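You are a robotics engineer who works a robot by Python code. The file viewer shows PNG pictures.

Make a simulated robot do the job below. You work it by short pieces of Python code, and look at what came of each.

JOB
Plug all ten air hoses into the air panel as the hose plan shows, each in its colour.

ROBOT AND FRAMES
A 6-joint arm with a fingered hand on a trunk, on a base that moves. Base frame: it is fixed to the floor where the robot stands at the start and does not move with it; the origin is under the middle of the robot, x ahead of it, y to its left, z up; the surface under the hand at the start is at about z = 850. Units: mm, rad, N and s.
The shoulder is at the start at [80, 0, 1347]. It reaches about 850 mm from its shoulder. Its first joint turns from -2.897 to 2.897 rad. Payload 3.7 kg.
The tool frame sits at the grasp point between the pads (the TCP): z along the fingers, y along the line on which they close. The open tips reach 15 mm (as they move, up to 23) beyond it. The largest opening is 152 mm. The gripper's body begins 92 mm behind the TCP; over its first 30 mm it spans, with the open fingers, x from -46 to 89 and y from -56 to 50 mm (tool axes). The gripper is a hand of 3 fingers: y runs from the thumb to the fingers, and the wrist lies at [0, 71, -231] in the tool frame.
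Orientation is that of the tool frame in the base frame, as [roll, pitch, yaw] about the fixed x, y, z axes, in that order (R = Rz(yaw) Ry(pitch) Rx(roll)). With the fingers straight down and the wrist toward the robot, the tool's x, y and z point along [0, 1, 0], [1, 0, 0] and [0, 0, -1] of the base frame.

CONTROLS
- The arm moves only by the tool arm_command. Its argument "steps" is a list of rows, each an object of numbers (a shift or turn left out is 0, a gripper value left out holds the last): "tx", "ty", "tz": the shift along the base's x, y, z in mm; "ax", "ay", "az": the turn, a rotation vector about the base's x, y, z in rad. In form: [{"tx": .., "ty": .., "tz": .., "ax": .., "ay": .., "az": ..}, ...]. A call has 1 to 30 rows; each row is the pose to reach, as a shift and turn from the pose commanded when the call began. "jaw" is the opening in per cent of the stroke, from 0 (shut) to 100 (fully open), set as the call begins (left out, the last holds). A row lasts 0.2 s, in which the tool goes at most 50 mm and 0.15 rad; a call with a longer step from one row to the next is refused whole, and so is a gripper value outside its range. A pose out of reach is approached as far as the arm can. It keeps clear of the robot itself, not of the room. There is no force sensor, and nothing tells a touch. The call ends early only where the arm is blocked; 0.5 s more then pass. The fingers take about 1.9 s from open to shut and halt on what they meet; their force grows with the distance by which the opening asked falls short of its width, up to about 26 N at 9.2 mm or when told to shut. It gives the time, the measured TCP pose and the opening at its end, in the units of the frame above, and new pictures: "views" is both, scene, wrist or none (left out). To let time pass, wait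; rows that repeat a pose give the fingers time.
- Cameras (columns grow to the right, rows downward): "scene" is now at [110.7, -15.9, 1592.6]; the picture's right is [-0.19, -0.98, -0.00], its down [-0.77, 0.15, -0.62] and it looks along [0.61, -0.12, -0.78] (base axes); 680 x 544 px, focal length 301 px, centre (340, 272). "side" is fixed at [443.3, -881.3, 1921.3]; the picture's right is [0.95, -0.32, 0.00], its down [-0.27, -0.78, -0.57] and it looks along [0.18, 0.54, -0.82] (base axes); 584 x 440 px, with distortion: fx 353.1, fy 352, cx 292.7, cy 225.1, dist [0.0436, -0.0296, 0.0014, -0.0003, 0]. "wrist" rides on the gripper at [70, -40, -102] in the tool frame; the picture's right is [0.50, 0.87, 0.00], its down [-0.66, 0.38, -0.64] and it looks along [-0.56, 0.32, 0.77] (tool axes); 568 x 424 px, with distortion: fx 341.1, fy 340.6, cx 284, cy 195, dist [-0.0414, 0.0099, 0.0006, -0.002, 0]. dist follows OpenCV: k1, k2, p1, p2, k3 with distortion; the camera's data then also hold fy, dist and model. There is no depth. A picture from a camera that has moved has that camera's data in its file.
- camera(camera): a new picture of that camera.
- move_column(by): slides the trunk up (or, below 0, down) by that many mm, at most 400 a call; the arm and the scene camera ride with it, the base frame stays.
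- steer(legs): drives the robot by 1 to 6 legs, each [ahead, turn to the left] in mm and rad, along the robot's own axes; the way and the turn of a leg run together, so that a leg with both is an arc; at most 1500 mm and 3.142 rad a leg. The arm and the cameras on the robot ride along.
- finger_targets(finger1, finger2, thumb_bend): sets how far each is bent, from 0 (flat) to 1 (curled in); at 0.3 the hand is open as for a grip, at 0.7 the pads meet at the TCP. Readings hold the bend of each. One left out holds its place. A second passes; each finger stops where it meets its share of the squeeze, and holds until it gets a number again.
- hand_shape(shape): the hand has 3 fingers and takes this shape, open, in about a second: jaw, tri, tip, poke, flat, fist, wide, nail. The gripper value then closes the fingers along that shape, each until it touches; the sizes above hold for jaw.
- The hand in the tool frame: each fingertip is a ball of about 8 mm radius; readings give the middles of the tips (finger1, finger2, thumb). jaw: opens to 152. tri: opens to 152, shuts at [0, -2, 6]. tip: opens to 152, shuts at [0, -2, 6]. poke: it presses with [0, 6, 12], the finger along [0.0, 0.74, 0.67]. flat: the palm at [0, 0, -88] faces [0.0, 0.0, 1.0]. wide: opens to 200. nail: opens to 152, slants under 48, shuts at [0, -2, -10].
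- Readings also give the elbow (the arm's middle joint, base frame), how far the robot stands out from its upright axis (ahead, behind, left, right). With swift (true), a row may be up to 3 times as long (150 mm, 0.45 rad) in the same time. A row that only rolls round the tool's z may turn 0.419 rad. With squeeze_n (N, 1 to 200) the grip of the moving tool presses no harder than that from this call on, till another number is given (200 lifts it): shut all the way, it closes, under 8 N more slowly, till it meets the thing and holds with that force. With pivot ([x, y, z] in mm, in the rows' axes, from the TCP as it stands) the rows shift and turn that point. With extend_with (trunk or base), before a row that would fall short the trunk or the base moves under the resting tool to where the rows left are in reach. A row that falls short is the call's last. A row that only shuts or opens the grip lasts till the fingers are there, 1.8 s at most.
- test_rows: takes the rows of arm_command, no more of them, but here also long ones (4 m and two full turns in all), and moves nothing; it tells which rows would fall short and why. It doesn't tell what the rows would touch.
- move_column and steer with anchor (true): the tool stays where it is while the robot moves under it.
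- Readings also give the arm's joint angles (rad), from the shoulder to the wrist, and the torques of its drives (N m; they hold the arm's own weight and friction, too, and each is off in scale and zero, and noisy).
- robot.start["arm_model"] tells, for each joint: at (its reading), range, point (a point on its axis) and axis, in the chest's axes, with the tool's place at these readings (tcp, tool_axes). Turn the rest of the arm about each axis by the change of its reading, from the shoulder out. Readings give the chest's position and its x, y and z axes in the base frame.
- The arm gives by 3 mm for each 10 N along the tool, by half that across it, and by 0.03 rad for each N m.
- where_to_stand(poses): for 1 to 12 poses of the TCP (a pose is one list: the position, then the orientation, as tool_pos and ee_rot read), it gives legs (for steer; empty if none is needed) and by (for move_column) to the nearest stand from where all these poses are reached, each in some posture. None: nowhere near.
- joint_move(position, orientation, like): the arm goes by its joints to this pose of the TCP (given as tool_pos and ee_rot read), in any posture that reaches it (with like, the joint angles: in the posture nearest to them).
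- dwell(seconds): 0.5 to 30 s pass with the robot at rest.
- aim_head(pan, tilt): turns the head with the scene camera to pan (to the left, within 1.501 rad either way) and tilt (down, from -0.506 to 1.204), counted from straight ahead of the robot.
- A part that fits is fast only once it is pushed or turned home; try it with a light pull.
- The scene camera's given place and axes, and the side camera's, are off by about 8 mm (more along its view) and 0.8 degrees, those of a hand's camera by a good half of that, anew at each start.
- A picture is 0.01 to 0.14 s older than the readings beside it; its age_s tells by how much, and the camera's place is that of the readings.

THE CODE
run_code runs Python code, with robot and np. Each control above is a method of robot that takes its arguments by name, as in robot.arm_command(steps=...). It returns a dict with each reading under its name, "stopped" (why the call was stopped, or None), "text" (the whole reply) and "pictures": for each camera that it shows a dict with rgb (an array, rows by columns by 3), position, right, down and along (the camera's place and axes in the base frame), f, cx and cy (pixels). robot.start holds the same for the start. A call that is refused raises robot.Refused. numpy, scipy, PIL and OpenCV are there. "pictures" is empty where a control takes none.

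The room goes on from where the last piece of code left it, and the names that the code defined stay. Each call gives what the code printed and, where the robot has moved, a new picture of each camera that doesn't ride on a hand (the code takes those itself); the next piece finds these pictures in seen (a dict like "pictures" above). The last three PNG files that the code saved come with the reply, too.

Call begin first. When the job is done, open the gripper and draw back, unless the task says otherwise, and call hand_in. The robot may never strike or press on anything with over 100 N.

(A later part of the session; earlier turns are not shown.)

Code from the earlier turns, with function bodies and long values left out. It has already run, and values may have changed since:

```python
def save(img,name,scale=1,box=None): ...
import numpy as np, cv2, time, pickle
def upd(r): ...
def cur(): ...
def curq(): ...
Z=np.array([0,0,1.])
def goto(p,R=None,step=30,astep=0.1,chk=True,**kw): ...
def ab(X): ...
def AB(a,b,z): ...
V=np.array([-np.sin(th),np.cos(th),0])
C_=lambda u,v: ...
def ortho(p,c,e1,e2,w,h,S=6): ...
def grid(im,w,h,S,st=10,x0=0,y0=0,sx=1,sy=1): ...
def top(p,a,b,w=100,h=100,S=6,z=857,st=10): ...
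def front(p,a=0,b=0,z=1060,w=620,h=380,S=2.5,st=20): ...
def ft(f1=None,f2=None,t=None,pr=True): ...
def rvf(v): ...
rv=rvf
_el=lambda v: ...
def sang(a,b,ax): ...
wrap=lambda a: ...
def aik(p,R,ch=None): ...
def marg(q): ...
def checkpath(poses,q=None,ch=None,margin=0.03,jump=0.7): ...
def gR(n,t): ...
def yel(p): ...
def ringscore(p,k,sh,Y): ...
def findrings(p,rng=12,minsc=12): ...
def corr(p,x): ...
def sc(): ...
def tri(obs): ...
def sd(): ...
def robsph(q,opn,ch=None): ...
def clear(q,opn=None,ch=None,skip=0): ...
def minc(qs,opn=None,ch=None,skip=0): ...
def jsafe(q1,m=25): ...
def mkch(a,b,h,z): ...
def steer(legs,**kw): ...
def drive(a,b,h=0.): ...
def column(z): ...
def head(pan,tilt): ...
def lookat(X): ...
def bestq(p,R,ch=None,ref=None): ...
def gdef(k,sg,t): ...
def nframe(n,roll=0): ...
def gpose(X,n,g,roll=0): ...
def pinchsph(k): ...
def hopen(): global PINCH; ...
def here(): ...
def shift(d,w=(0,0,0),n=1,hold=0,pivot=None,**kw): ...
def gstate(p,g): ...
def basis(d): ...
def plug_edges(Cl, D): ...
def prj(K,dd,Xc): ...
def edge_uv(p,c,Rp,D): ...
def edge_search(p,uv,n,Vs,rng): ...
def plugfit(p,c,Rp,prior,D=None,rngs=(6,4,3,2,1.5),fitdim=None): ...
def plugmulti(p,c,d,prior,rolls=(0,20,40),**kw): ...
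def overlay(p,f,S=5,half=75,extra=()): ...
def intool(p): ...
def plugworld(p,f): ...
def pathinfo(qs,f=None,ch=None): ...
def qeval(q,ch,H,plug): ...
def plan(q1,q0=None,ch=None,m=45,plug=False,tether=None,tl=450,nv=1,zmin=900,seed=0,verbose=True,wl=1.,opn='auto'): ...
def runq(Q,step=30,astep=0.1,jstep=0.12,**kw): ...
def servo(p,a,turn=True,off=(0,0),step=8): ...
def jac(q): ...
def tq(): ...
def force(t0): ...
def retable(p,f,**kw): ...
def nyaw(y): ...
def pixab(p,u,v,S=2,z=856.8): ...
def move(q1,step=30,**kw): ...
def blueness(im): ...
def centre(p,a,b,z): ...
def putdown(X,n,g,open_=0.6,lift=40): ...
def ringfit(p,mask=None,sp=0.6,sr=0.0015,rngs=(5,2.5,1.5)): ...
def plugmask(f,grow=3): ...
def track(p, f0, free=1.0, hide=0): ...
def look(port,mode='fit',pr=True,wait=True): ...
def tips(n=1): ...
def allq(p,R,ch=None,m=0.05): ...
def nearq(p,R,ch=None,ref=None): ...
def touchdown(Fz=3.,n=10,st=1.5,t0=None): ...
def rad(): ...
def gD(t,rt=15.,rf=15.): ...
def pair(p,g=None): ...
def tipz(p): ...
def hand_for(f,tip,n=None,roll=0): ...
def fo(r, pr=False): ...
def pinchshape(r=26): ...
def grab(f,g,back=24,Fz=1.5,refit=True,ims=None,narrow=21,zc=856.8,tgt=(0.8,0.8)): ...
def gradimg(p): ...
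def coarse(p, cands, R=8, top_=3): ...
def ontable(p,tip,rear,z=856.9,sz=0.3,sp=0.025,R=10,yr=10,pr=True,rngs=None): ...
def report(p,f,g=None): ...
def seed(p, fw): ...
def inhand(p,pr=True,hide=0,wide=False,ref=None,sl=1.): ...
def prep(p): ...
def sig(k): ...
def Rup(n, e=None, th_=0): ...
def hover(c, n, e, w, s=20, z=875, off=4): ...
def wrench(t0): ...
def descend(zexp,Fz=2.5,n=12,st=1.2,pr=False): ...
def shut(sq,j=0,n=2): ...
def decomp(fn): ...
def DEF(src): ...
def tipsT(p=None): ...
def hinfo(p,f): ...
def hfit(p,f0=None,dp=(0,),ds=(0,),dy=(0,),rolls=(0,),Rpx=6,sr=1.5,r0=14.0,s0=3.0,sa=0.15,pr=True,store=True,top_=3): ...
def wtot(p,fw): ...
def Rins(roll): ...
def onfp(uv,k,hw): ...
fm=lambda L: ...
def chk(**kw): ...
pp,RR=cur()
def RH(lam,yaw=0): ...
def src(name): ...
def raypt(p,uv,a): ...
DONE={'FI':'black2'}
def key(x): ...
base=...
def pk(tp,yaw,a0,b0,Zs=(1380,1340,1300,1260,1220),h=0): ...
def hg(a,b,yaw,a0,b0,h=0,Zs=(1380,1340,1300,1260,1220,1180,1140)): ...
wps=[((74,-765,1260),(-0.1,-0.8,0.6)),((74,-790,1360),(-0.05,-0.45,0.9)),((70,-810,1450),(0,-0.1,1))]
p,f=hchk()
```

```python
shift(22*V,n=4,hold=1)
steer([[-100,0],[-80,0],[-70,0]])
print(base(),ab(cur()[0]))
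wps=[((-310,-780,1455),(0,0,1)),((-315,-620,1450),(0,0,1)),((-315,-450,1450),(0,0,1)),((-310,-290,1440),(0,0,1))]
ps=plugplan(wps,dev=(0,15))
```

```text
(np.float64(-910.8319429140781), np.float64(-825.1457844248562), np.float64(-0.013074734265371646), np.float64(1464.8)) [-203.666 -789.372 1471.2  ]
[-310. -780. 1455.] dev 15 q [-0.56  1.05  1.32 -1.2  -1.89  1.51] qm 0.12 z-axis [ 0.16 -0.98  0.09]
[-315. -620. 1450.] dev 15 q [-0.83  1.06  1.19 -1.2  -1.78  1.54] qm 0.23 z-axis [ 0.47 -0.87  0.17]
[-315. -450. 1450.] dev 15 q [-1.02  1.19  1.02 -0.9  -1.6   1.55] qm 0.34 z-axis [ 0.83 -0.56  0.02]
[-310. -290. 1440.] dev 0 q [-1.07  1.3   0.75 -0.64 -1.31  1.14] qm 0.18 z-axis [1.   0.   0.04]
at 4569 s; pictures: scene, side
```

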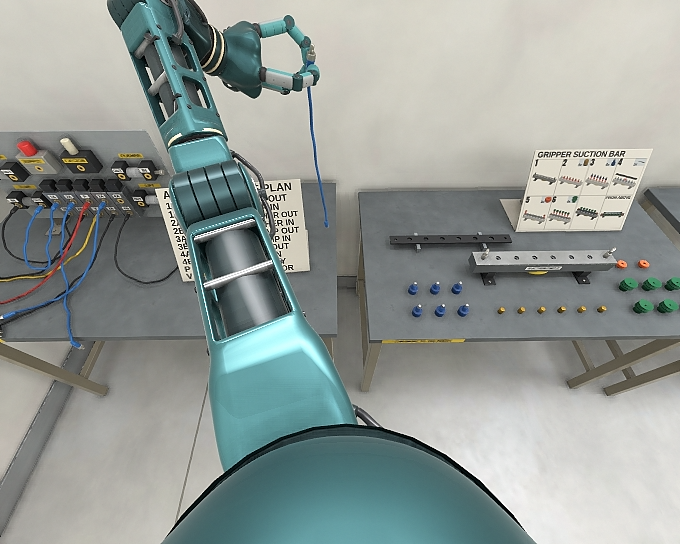

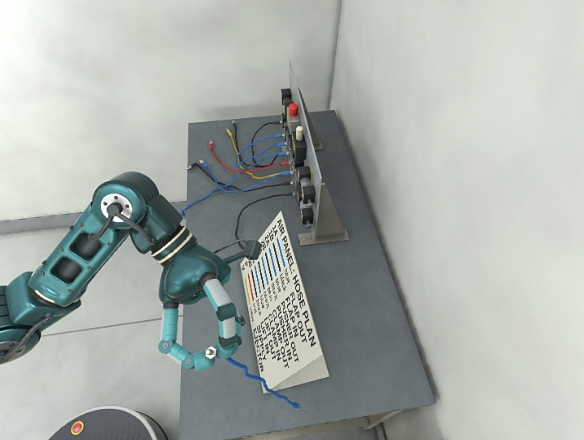

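```python
upd(robot.dwell(seconds=4))
pp(wps,dev=(0,15),step=12,pr=False)
upd(robot.dwell(seconds=4))
w2=[((-312,-290,1400),(0,0,1)),((-312,-400,1345),(0,-0.2,1)),((-312,-530,1240),(0,-0.5,0.85)),((-312,-645,1100),(0,-0.75,0.65))]
ps=plugplan(w2,dev=(0,15))
```

```text
clr (np.float64(360.5672673521348), 'plate')
[-312. -290. 1400.] dev 0 q [-1.09  1.19  0.83 -0.66 -1.31  1.17] qm 0.23 z-axis [1.   0.   0.04]
[-312. -400. 1345.] dev 0 q [-1.03  0.9   1.3  -0.68 -1.44  1.32] qm 0.51 z-axis [ 0.97 -0.23 -0.  ]
[-312. -530. 1240.] dev 0 q [-0.9   0.73  1.44 -0.62 -1.55  1.79] qm 0.46 z-axis [ 0.77 -0.57 -0.28]
[-312. -645. 1100.] dev 15 q [-0.71  0.37  1.58 -0.49 -1.28  1.82] qm 0.68 z-axis [ 0.75 -0.57 -0.34]
at 4593 s; pictures: scene, side
```

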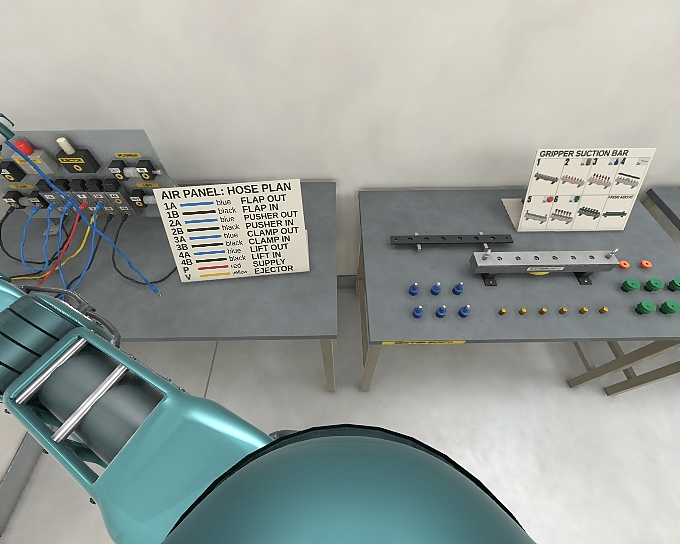

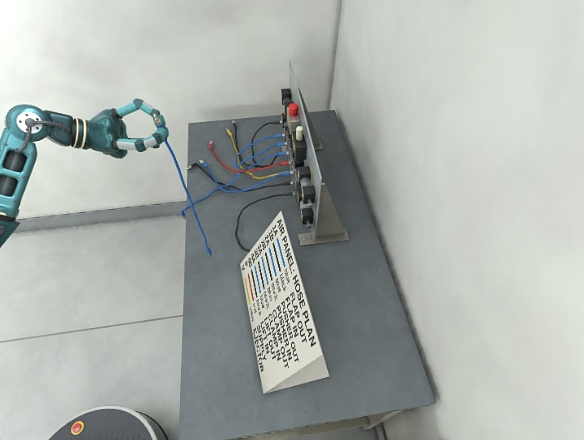

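```python
w2=[((-312,-285,1400),(0,0,1)),((-312,-390,1350),(0,-0.2,1)),((-312,-520,1245),(0,-0.5,0.85)),((-312,-635,1110),(0,-0.75,0.65))]
pp(w2,dev=(0,15),step=14,pr=False)
Xf,Rf=hoseposes(-312,-780,-90,1,-1,(862,))[0]
for a0 in (-911,-850,-800,-750):
    print(a0,[(z0,(lambda q:None if q is None else round(qm(q),2))(bestq(Xf,Rf,mkch(a0,-825,0,z0)))) for z0 in (1467,1420,1370,1320)], (lambda q:None if q is None else round(qm(q),2))(bestq(*cur(),mkch(a0,-825,0,1467))))
survey(b=-500,w=700,a=-280,h=320,S=1.8)
```

```text
clr (np.float64(208.27872906851138), 'card')
-911 [(1467, None), (1420, np.float64(0.19)), (1370, np.float64(0.35)), (1320, np.float64(0.46))] 0.66
-850 [(1467, np.float64(0.31)), (1420, np.float64(0.46)), (1370, np.float64(0.56)), (1320, np.float64(0.41))] 0.61
-800 [(1467, np.float64(0.49)), (1420, np.float64(0.59)), (1370, np.float64(0.49)), (1320, np.float64(0.34))] 0.53
-750 [(1467, np.float64(0.45)), (1420, np.float64(0.44)), (1370, np.float64(0.44)), (1320, np.float64(0.29))] 0.44
at 4602 s; pictures: scene, side, s.png
```

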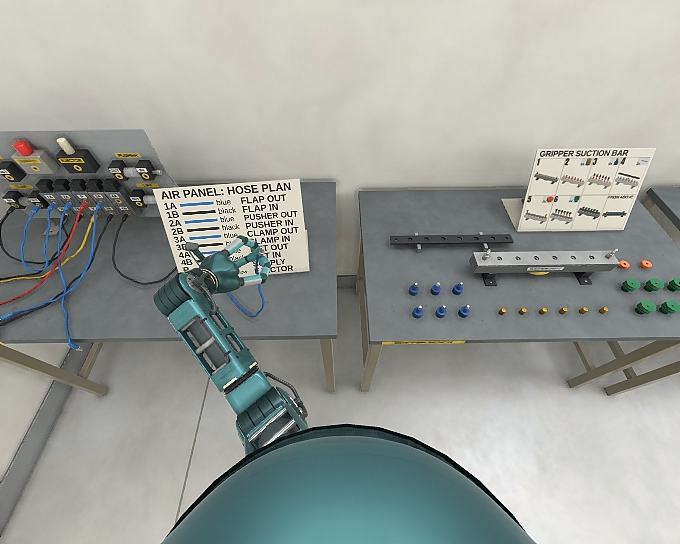

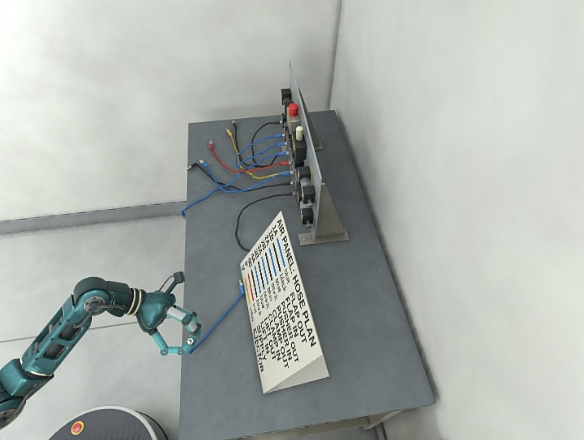

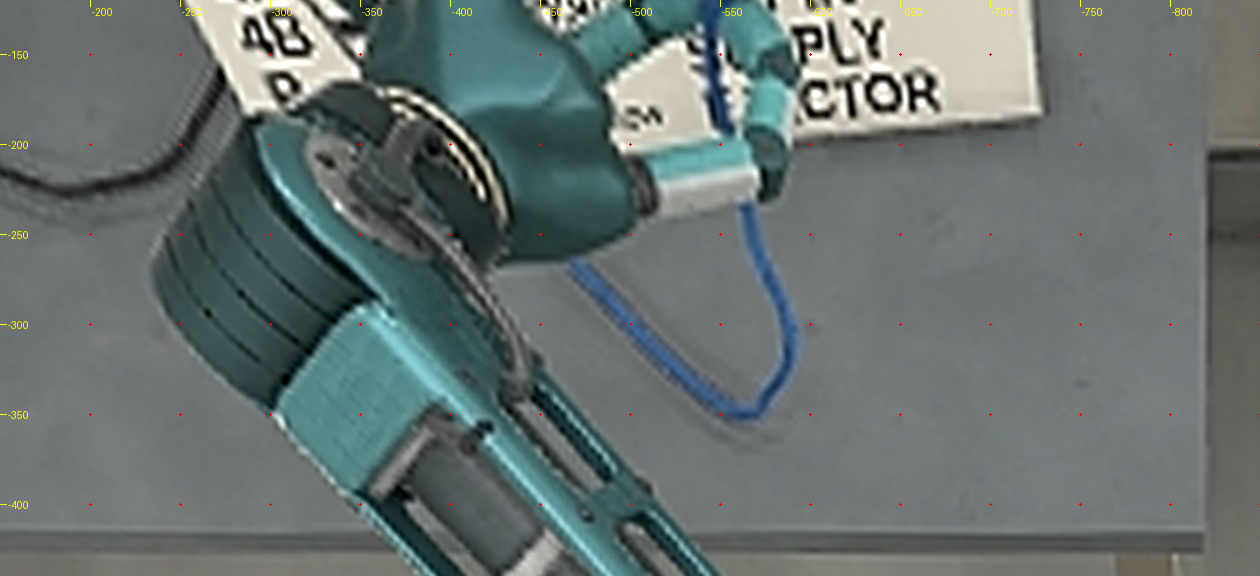

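```python
toa(-800,True)
w3=[((-280,-760,1110),(0,-0.85,0.55)),((-240,-900,1090),(0.1,-0.9,0.45))]
pp(w3,dev=(0,),step=14)
survey(b=-500,w=700,a=-280,h=320,S=1.8)
```

```text
[-280. -760. 1110.] dev 0 q [-0.39  0.12  2.18 -0.04 -1.51  1.8 ] qm 0.38 z-axis [ 0.64 -0.45 -0.62]
[-240. -900. 1090.] dev 0 q [ 0.19  0.17  2.05  0.51 -1.56  1.35] qm 0.44 z-axis [ 0.66 -0.32 -0.68]
clr (np.float64(170.7928956882231), 'table2')
at 4609 s; pictures: scene, side, s.png
```

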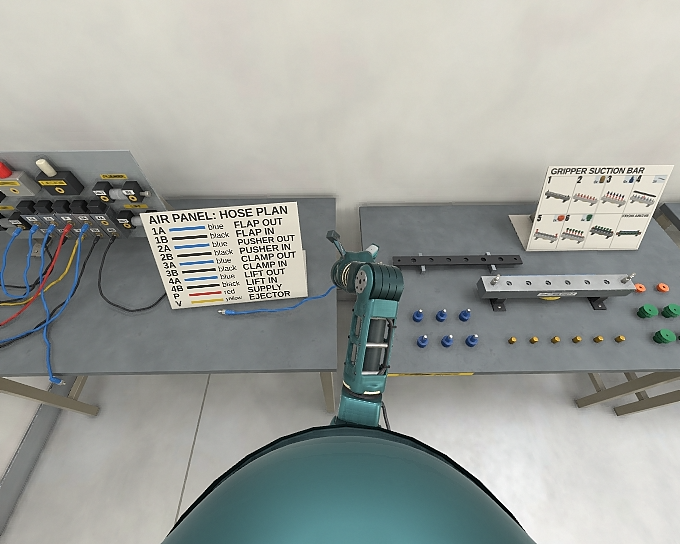

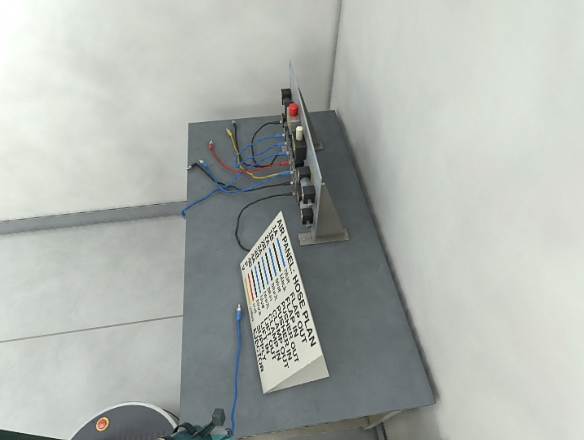

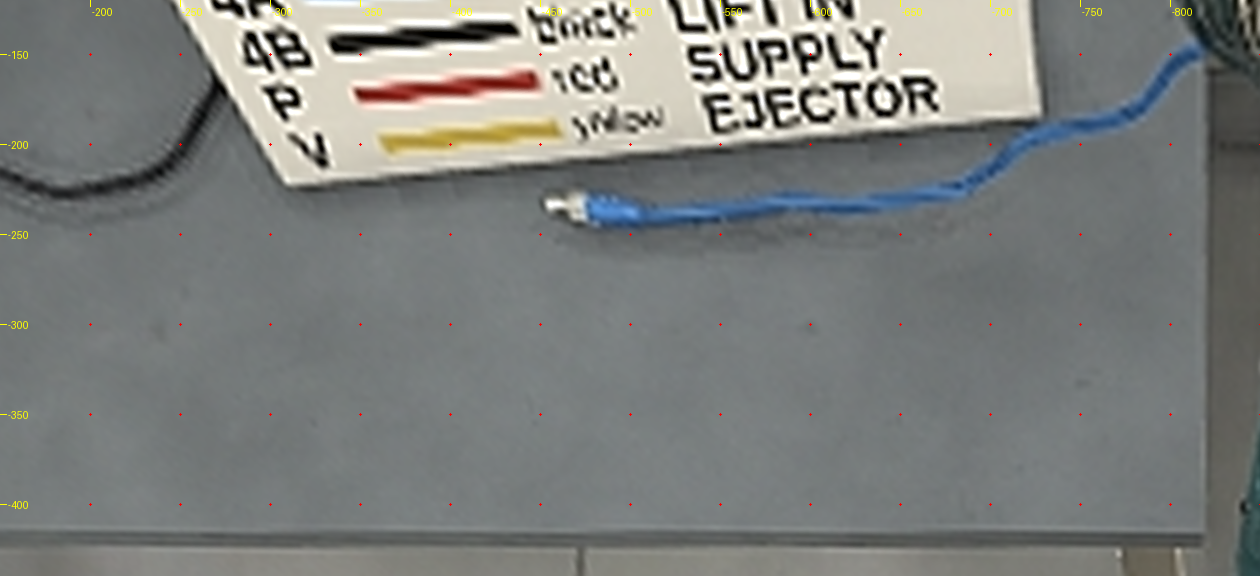

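```python
Xf,Rf=hoseposes(-275,-760,-80,1,-1,(868,))[0]
w4=[((-245,-885,1000),(0.2,-0.95,0.25)),((-258,-820,935),(0.22,-0.97,0.1)),(tuple(ab(Xf)),(0.17,-0.98,0))]
pp(w4,dev=(0,),step=12,last=Rf,cm=2)
survey(b=-500,w=700,a=-280,h=320,S=1.8)
```

```text
[-245. -885. 1000.] dev 0 q [ 0.18  0.32  1.66  0.55 -1.66  1.5 ] qm 0.35 z-axis [ 0.34 -0.22 -0.92]
[-258. -820.  935.] dev 0 q [ 0.1   0.26  1.49  0.67 -1.47  1.48] qm 0.54 z-axis [ 0.3  -0.07 -0.95]
[-272. -759.  868.] dev 0 q [-0.02  0.41  1.04  0.69 -1.25  1.76] qm 0.35 z-axis [ 0.  0. -1.]
clr (np.float64(2.969607785852986), 'table')
Traceback (most recent call last):
  File "code565", line 3, in <module>
    pp(w4,dev=(0,),step=12,last=Rf,cm=2)
    ~~^^^^^^^^^^^^^^^^^^^^^^^^^^^^^^^^^^
Halt
at 4609 s; pictures: none, as the robot has not moved
```

```python
Xf,Rf=hoseposes(-275,-760,-80,1,-1,(882,))[0]
w4=[((-245,-885,1000),(0.2,-0.95,0.25)),((-258,-820,935),(0.22,-0.97,0.1)),(tuple(ab(Xf)),(0.17,-0.98,0))]
pp(w4,dev=(0,),step=12,last=Rf,cm=2,pr=False)
survey(b=-500,w=700,a=-280,h=320,S=1.8)
```

```text
clr (np.float64(16.968730617293772), 'table')
at 4615 s; pictures: scene, side, s.png
```

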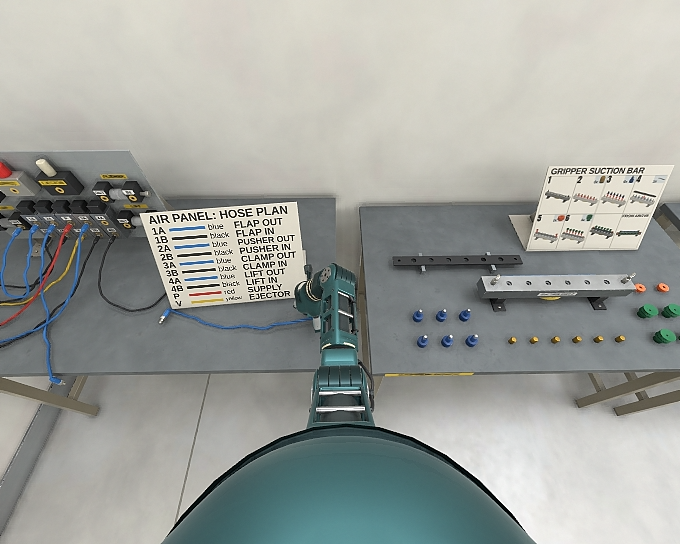

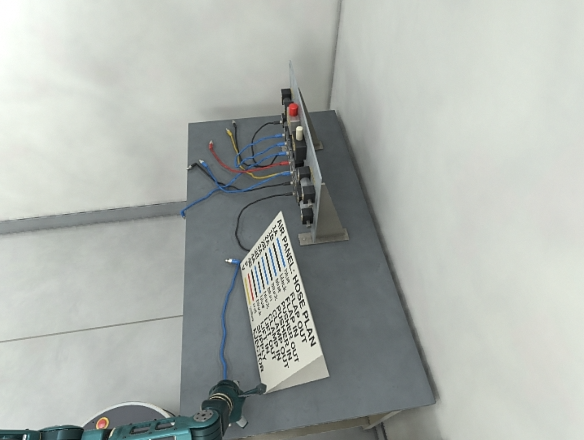

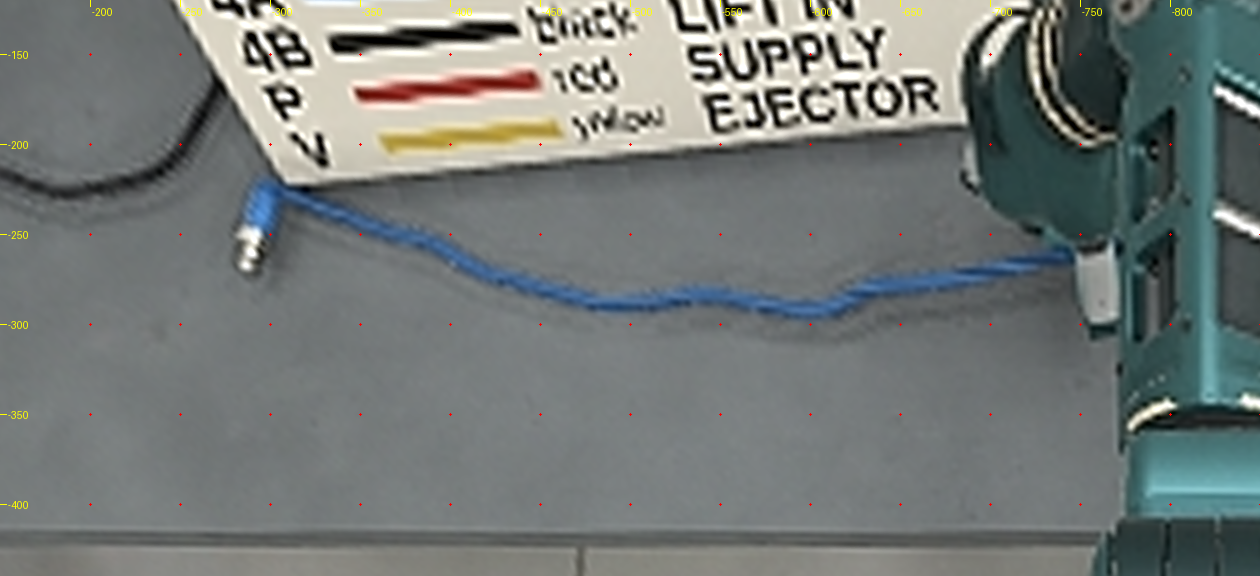

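```python
X,R=cur()
goto(AB(-335,-800,895),rv(Z*np.radians(-8))@R,step=10)
goto(AB(-345,-835,925),rv(Z*np.radians(-8))@R,step=10,hold=1)
survey(b=-500,w=700,a=-280,h=320,S=1.8)
```

```text
at 4619 s; pictures: scene, side, s.png
```

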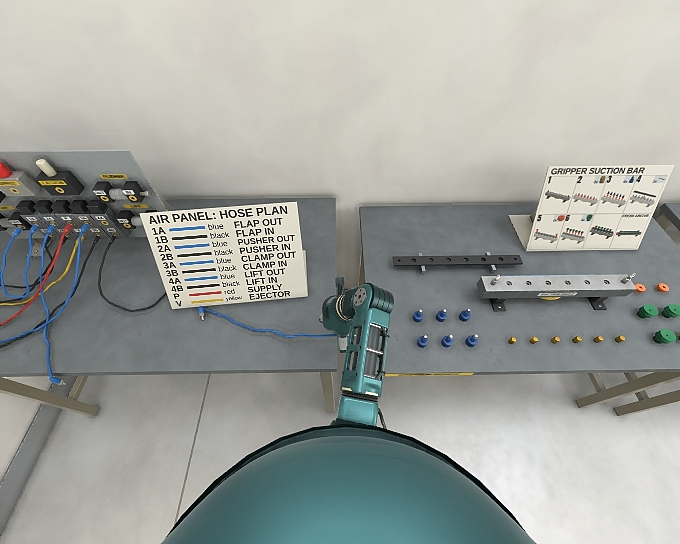

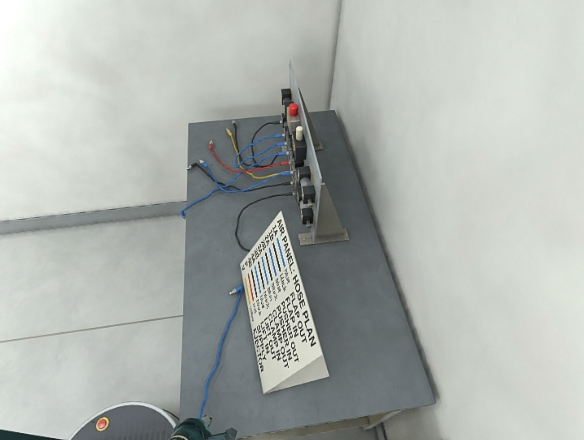

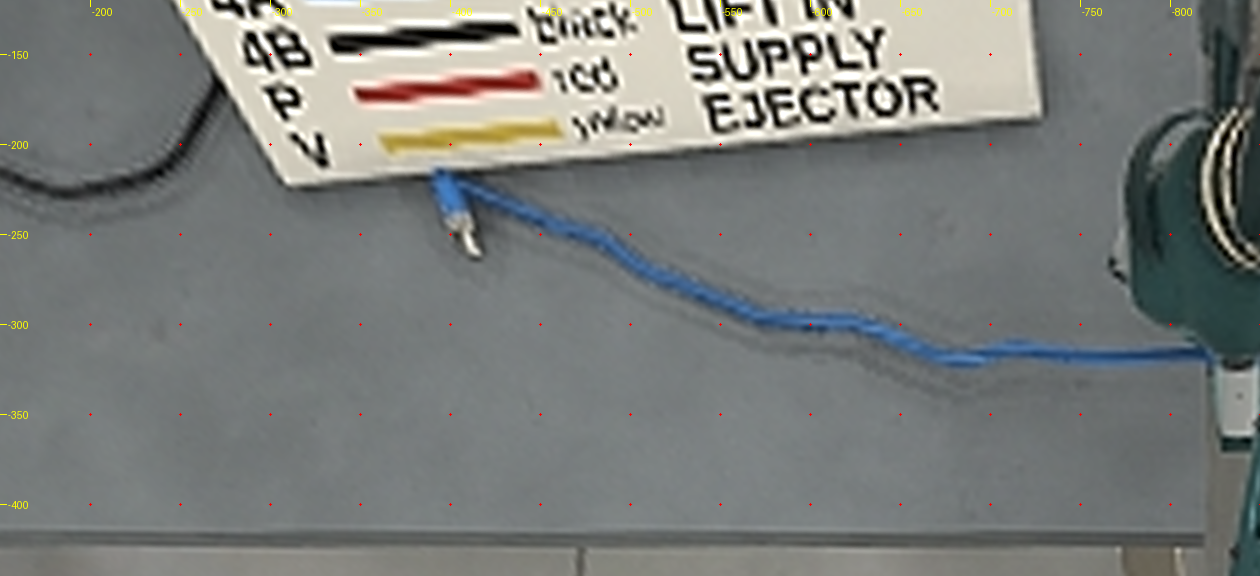

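```python
w5=[((-345,-800,1020),(0,-0.9,0.4)),((-345,-730,1170),(0,-0.6,0.8)),((-335,-660,1320),(0,-0.25,1)),((-320,-640,1450),(0,0,1))]
toa(-880,True)
pp(w5,dev=(0,15),step=16)
upd(robot.dwell(seconds=2))
print(anchordrive(-860,-400,go=False))
```

```text
[-345. -800. 1020.] dev 0 q [-0.18  0.25  1.82  0.16 -1.55  1.92] qm 0.46 z-axis [ 0.31 -0.42 -0.85]
[-345. -730. 1170.] dev 0 q [-0.59  0.22  2.13 -0.38 -1.61  1.62] qm 0.40 z-axis [ 0.73 -0.58 -0.38]
[-335. -660. 1320.] dev 15 q [-0.84  0.5   2.   -0.84 -1.66  1.45] qm 0.35 z-axis [ 0.76 -0.65 -0.01]
[-320. -640. 1450.] dev 15 q [-0.86  0.76  1.86 -1.1  -1.72  1.04] qm 0.28 z-axis [ 0.73 -0.64  0.24]
clr (np.float64(55.09640895655417), 'table2')
[  0.11 324.    42.  ]
True
at 4633 s; pictures: scene, side
```

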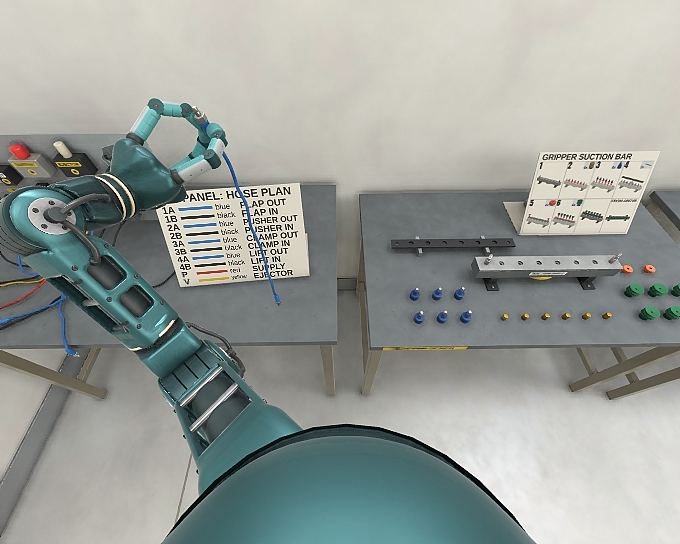

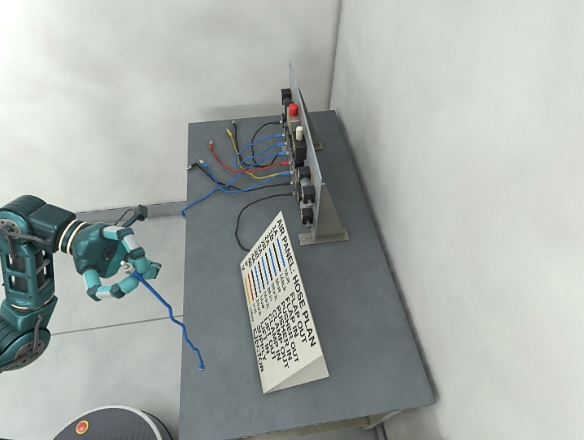

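```python
for b0 in (-400,-330,-260):
    print(b0,anchordrive(-870,b0,go=False))
    for yw in (70,90,110):
        Xf,Rf=hoseposes(-320,-230,yw,1,-1,(856,))[0]
        print('  ',yw,[(a0,(lambda q:None if q is None else (round(qm(q),2),round(q[5],1)))(bestq(Xf,Rf,mkch(a0,b0,0,1467)))) for a0 in (-870,-800,-740)], [pk((-320,-205),yw,a0,b0,Zs=(1467,)) for a0 in (-800,-740)])
```

```text
[  0.15 328.    44.  ]
-400 True
   70 [(-870, None), (-800, None), (-740, None)] [(36.9, 1467, 0.17, 'card', 93), (36.4, 1467, 0.16, 'card', 93)]
   90 [(-870, None), (-800, None), (-740, (np.float64(0.06), np.float64(-0.5)))] [(40.0, 1467, 0.24, 'card', 69), (40.0, 1467, 0.37, 'card', 69)]
   110 [(-870, None), (-800, None), (-740, (np.float64(0.14), np.float64(-0.8)))] [(40.0, 1467, 0.29, 'card', 56), (40.0, 1467, 0.46, 'card', 56)]
[  0.28 341.    35.  ]
-330 True
   70 [(-870, None), (-800, None), (-740, None)] [(40.0, 1467, 0.32, 'card', 93), (40.0, 1467, 0.23, 'card', 93)]
   90 [(-870, None), (-800, (np.float64(0.08), np.float64(-0.7))), (-740, None)] [(40.0, 1467, 0.37, 'card', 69), (40.0, 1467, 0.45, 'card', 69)]
   110 [(-870, None), (-800, (np.float64(0.21), np.float64(-1.0))), (-740, (np.float64(0.14), np.float64(-1.0)))] [(40.0, 1467, 0.4, 'card', 56), (40.0, 1467, 0.46, 'card', 56)]
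[  0.28 359.    28.  ]
-260 True
   70 [(-870, None), (-800, (np.float64(0.11), np.float64(-0.5))), (-740, None)] [(40.0, 1467, 0.4, 'card', 93), (40.0, 1467, 0.33, 'card', 93)]
   90 [(-870, None), (-800, (np.float64(0.21), np.float64(-0.8))), (-740, (np.float64(0.06), np.float64(-0.9)))] [(40.0, 1467, 0.43, 'card', 69), (40.0, 1467, 0.42, 'card', 69)]
   110 [(-870, None), (-800, (np.float64(0.31), np.float64(-1.1))), (-740, (np.float64(0.21), np.float64(-1.2)))] [(40.0, 1467, 0.46, 'card', 56), (40.0, 1467, 0.4, 'card', 56)]
at 4633 s; pictures: none, as the robot has not moved
```

```python
print(anchordrive(-870,-290))
Xf,Rf=hoseposes(-320,-230,105,1,-1,(882,))[0]
w6=[((-315,-680,1410),(0,0,1)),((-315,-560,1350),(0,0.25,1)),((-315,-430,1240),(0,0.55,0.85)),((-315,-320,1100),(-0.1,0.8,0.6))]
ps=plugplan(w6,dev=(0,15))
ch=mkch(-800,-290,0,1467)
ps2=plugplan([((-318,-260,980),(-0.2,0.95,0.3)),(tuple(ab(Xf)),(-0.25,0.97,0))],ch=ch,q0=bestq(*ps[-1],ch),R0=ps[-1][1],last=Rf,dev=(0,15),cm=10)
```

```text
[  0.28 351.    31.  ]
(np.float64(-869.4115515810983), np.float64(-287.7403497837253), np.float64(0.012873343981787855), np.float64(1465.7)) [-315.28  -631.374 1450.2  ]
True
[-315. -680. 1410.] dev 15 q [ 0.69  0.57  2.05  0.07 -1.42  0.26] qm 0.52 z-axis [ 0.67 -0.68  0.29]
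[-315. -560. 1350.] dev 15 q [ 0.44  0.27  2.22 -0.23 -1.26  0.1 ] qm 0.34 z-axis [ 0.75 -0.55  0.36]
[-315. -430. 1240.] dev 0 q [ 0.29 -0.02  2.26 -0.13 -1.15 -0.11] qm 0.31 z-axis [ 0.95 -0.25  0.21]
[-315. -320. 1100.] dev 15 q [-0.02 -0.12  2.05 -0.39 -1.14 -0.14] qm 0.24 z-axis [ 1.   -0.05 -0.09]
[-318. -260.  980.] dev 15 q [-0.2  -0.01  1.95 -0.52 -1.69 -0.91] qm 0.31 z-axis [ 0.6   0.16 -0.78]
[-323. -231.  882.] dev 0 q [-0.3   0.44  1.03 -0.6  -1.84 -1.06] qm 0.17 z-axis [ 0.  0. -1.]
at 4673 s; pictures: scene, side
```

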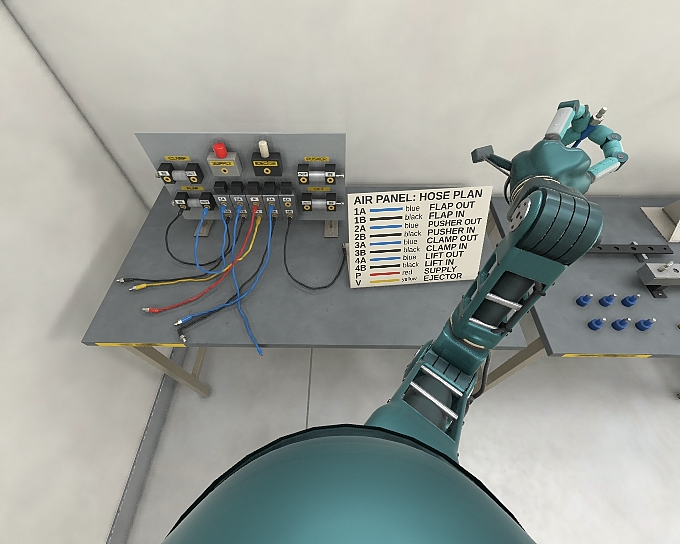

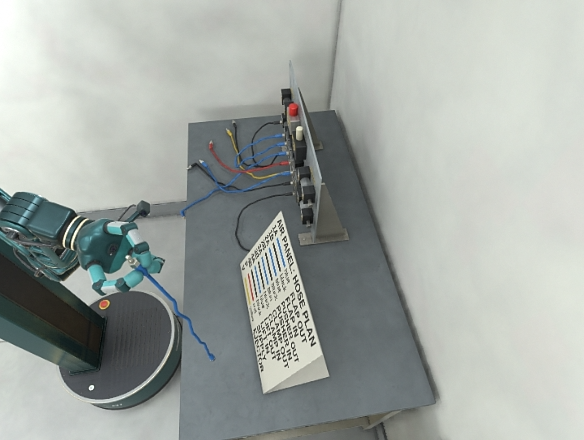

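```python
w6=[((-315,-765,1440),(0,0,1)),((-315,-755,1390),(0,0.1,1)),((-315,-680,1340),(0,0.25,1)),((-315,-580,1255),(0,0.45,0.9)),((-315,-465,1125),(-0.05,0.7,0.7))]
pp(w6,dev=(0,15),step=14,pr=False)
toa(-810,True)
survey(b=-500,w=700,a=-280,h=320,S=1.8)
```

```text
clr (np.float64(200.18720383169807), 'table')
at 4686 s; pictures: scene, side, s.png
```

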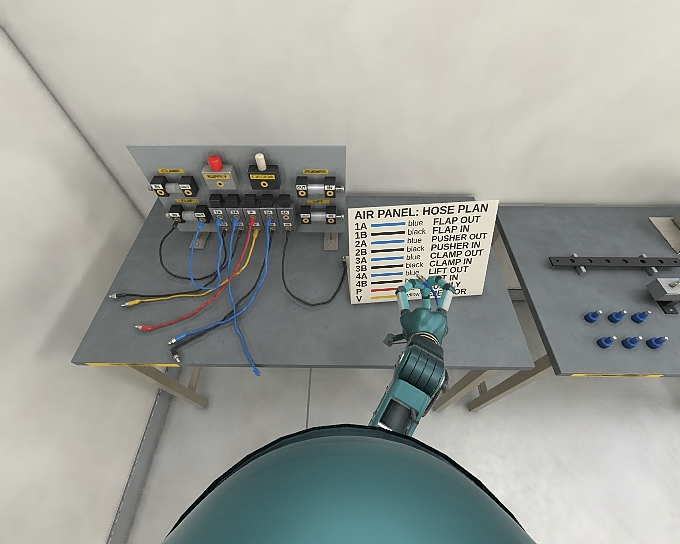

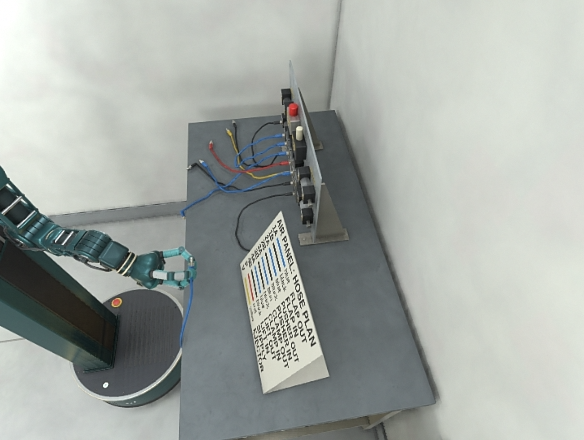

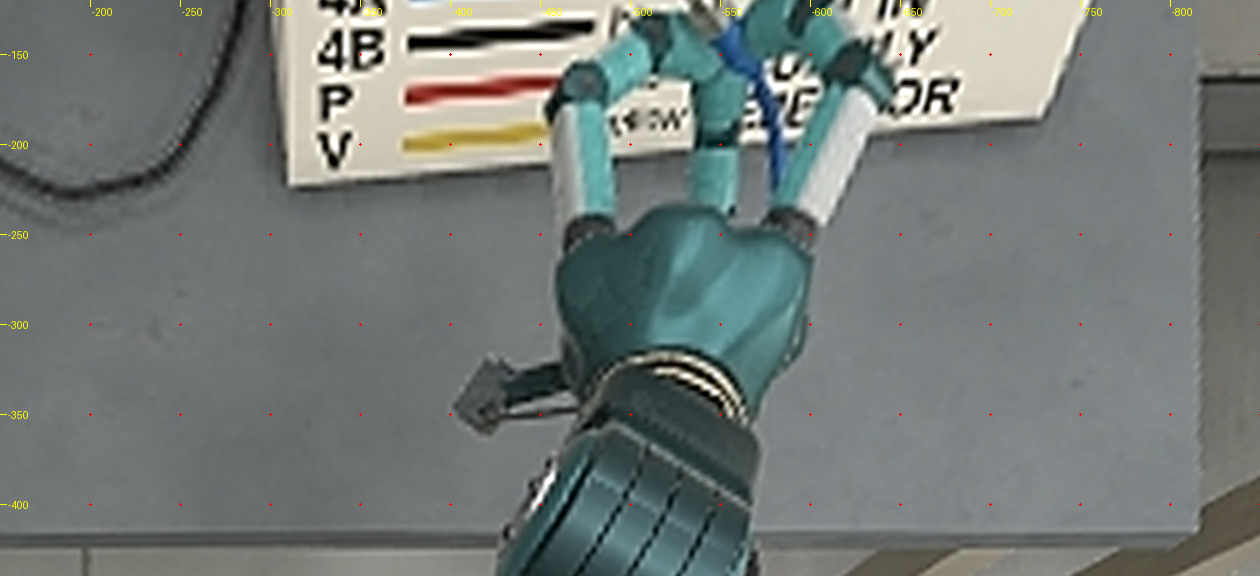

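```python
p=sd(); save(p['rgb'],'a.png',5,(120,220,290,400))
```

```text
at 4686 s; pictures: a.png
```

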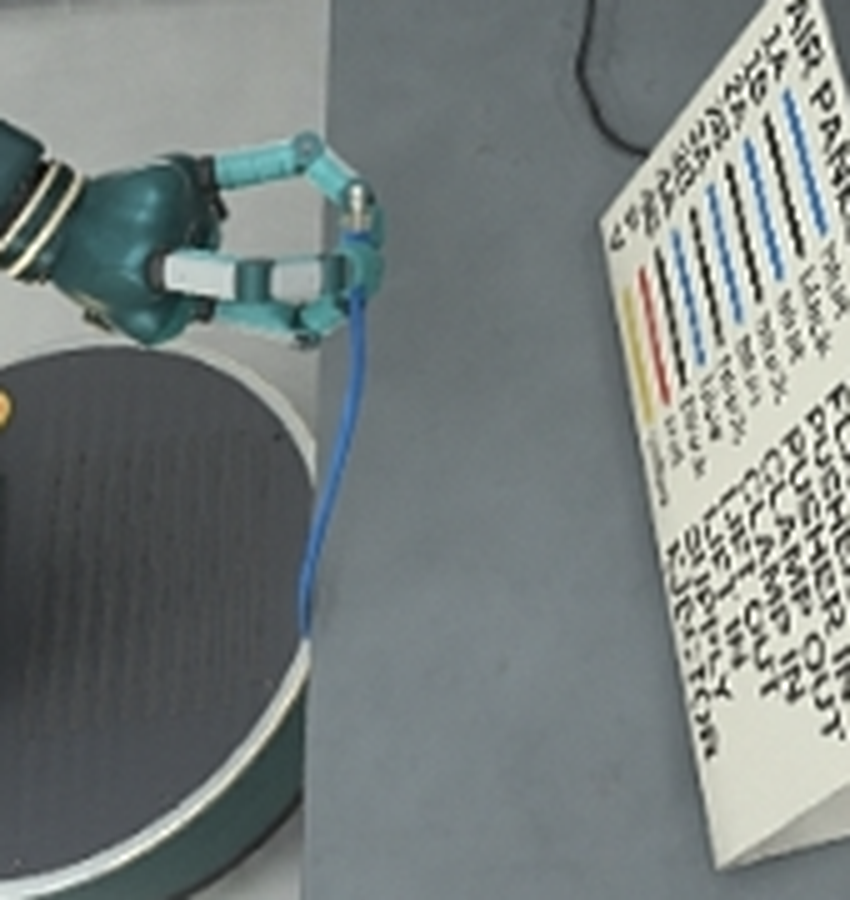

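```python
for n in ['pfit','plan_entry','aim','feed','arc','ft','nomclr','insmarg']:
    print('-----',n)
    try:
        r=src(n)
        if r: print(r)
    except Exception as e:
        try: decomp(globals()[n])
        except Exception as e2: print('ERR',e,e2)
p,f=hchk(); save(p['rgb'],'b.png',1.2)
```

```text
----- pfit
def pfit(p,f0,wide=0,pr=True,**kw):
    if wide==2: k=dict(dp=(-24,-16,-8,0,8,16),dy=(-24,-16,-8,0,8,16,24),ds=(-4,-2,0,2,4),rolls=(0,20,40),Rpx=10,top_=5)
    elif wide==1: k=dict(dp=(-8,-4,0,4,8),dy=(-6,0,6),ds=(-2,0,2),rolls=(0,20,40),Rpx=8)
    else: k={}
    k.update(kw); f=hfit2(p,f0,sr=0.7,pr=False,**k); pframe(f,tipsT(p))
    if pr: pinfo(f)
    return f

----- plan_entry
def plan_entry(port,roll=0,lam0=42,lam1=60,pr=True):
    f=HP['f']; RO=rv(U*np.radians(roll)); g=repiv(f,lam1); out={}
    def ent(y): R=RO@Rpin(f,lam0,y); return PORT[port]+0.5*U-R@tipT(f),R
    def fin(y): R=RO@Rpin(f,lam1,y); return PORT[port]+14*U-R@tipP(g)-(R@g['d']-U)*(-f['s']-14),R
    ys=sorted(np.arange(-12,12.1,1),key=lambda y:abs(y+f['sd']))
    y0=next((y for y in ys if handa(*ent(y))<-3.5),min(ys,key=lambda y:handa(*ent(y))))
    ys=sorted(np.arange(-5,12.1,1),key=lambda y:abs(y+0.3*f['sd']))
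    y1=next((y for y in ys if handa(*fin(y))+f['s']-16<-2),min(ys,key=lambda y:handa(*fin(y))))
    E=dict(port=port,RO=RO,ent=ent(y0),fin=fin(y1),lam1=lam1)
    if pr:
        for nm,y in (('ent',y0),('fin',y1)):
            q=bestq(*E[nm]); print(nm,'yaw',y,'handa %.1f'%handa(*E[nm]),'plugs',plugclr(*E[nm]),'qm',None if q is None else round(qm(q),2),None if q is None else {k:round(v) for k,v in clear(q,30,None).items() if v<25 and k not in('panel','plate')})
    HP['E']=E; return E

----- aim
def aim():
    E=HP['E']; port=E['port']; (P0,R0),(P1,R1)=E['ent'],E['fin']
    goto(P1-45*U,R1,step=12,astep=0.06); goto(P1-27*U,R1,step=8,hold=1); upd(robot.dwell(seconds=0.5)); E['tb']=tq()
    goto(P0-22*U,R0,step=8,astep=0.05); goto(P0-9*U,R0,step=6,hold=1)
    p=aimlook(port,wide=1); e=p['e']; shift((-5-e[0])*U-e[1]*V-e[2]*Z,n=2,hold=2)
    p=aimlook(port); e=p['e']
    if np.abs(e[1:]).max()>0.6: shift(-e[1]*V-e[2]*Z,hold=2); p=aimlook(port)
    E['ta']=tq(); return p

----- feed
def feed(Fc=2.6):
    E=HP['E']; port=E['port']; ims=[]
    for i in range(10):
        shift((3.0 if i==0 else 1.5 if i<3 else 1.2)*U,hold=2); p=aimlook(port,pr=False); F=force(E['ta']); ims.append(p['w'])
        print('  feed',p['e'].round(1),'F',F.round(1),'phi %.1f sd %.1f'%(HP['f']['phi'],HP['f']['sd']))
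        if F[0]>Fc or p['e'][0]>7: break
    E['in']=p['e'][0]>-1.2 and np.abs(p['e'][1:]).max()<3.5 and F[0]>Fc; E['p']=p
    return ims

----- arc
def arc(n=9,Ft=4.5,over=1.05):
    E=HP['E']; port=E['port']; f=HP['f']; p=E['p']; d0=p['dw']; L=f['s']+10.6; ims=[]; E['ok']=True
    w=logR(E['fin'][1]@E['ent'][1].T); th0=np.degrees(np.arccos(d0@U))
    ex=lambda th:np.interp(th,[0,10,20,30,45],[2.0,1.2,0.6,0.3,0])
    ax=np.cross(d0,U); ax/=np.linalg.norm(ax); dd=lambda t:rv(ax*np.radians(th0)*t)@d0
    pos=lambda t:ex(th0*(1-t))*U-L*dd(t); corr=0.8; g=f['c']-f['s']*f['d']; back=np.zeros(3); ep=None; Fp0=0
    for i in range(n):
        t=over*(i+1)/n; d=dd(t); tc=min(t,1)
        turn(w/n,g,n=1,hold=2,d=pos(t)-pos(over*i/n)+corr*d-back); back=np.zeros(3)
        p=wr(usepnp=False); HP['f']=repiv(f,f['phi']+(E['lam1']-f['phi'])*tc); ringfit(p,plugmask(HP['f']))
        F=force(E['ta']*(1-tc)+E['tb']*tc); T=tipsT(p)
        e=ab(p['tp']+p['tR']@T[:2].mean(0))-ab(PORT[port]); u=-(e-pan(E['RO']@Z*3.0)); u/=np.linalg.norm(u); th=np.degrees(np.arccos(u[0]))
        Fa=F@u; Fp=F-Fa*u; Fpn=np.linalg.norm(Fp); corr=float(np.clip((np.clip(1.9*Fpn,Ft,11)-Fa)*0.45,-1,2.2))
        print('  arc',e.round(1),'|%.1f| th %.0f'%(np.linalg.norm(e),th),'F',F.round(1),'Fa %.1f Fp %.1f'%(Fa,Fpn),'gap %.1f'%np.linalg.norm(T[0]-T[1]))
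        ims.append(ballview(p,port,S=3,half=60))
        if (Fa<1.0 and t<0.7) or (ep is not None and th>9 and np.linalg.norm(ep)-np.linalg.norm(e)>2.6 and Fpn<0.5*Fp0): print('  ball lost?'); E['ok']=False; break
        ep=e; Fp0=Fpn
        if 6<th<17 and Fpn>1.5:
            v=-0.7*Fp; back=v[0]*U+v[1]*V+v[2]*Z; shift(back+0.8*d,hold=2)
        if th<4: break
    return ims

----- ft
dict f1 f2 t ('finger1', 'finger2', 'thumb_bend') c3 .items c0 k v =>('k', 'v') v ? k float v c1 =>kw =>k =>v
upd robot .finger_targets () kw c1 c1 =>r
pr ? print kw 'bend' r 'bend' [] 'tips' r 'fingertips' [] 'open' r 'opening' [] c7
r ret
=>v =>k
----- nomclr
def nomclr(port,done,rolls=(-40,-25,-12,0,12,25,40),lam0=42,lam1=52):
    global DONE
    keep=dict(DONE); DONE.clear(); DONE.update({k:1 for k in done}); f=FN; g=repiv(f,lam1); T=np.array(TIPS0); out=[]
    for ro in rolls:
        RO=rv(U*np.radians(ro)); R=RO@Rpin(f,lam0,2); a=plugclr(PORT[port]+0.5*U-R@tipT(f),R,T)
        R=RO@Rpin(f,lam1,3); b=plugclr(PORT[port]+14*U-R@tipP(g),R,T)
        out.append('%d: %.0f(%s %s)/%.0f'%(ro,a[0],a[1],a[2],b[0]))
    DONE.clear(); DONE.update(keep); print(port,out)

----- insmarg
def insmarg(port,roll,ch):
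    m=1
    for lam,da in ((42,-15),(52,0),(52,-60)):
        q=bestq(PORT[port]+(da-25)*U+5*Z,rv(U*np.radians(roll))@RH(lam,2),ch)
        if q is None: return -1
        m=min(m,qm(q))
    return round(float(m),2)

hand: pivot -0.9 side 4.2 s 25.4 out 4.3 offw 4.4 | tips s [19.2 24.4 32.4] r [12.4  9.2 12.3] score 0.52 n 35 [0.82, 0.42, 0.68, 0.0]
at 4686 s; pictures: scene, side, b.png
```

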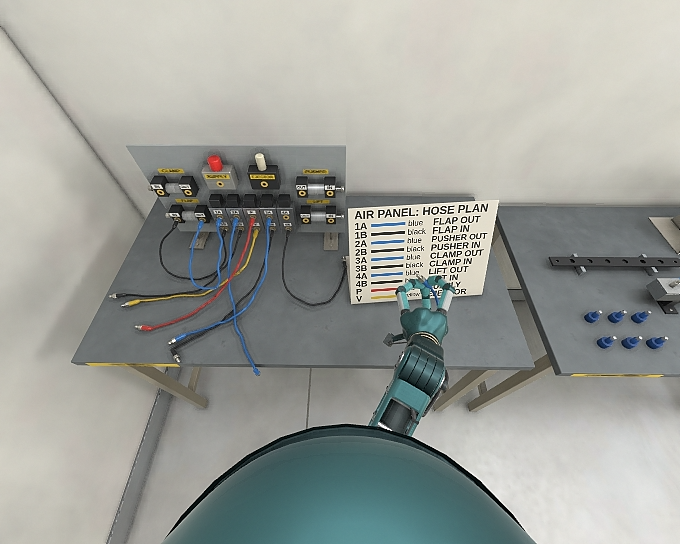

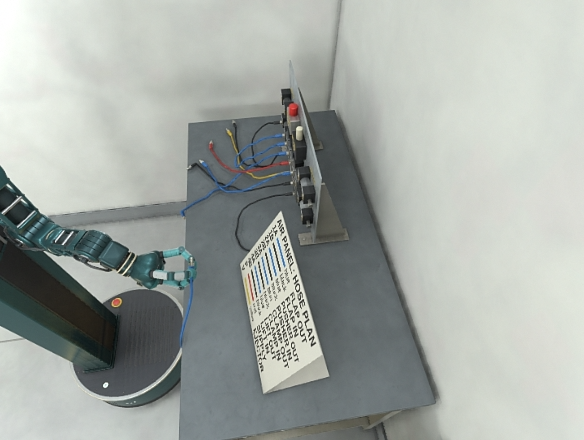

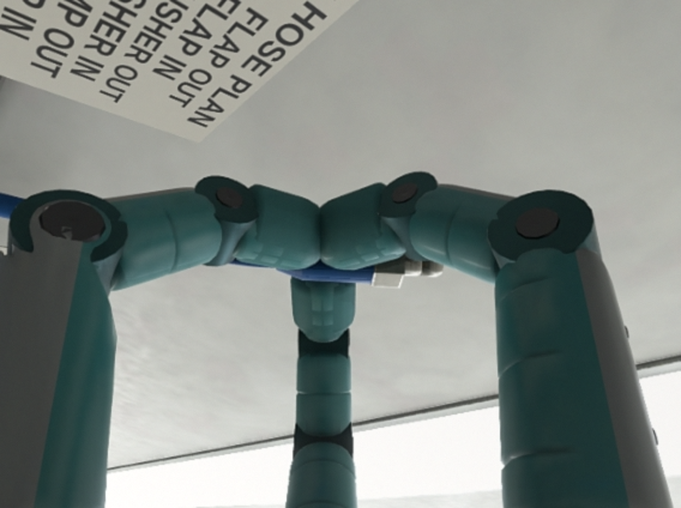

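```python
nomclr('4A',list(DONE),rolls=(0,12,25,39,50))
for a0 in (-680,-650,-620,-590):
    print(a0,[insmarg('4A',ro,mkch(a0,-288,0,1467)) for ro in (12,25,39,50)])
w7=[((-305,-520,1250),(-0.05,0.45,0.9)),((-285,-590,1400),(0,0.15,1))]
toa(-850,True)
pp(w7,dev=(0,15),step=14,pr=False)
upd(robot.dwell(seconds=1.5))
p=sd(); save(p['rgb'],'a.png',4,(100,190,330,410))
```

```text
4A ['0: -6(3A f0.1)/1', '12: -1(3A f0.1)/-4', '25: 2(3A f0.1)/2', '39: 8(3A f0.0)/11', '50: 6(3B f2.0)/4']
-680 [0.3, 0.36, 0.44, 0.37]
-650 [0.23, 0.31, 0.39, 0.45]
-620 [0.18, 0.26, 0.35, 0.41]
-590 [0.14, 0.23, 0.33, 0.33]
clr (np.float64(230.58056391415127), 'card')
at 4695 s; pictures: scene, side, a.png
```

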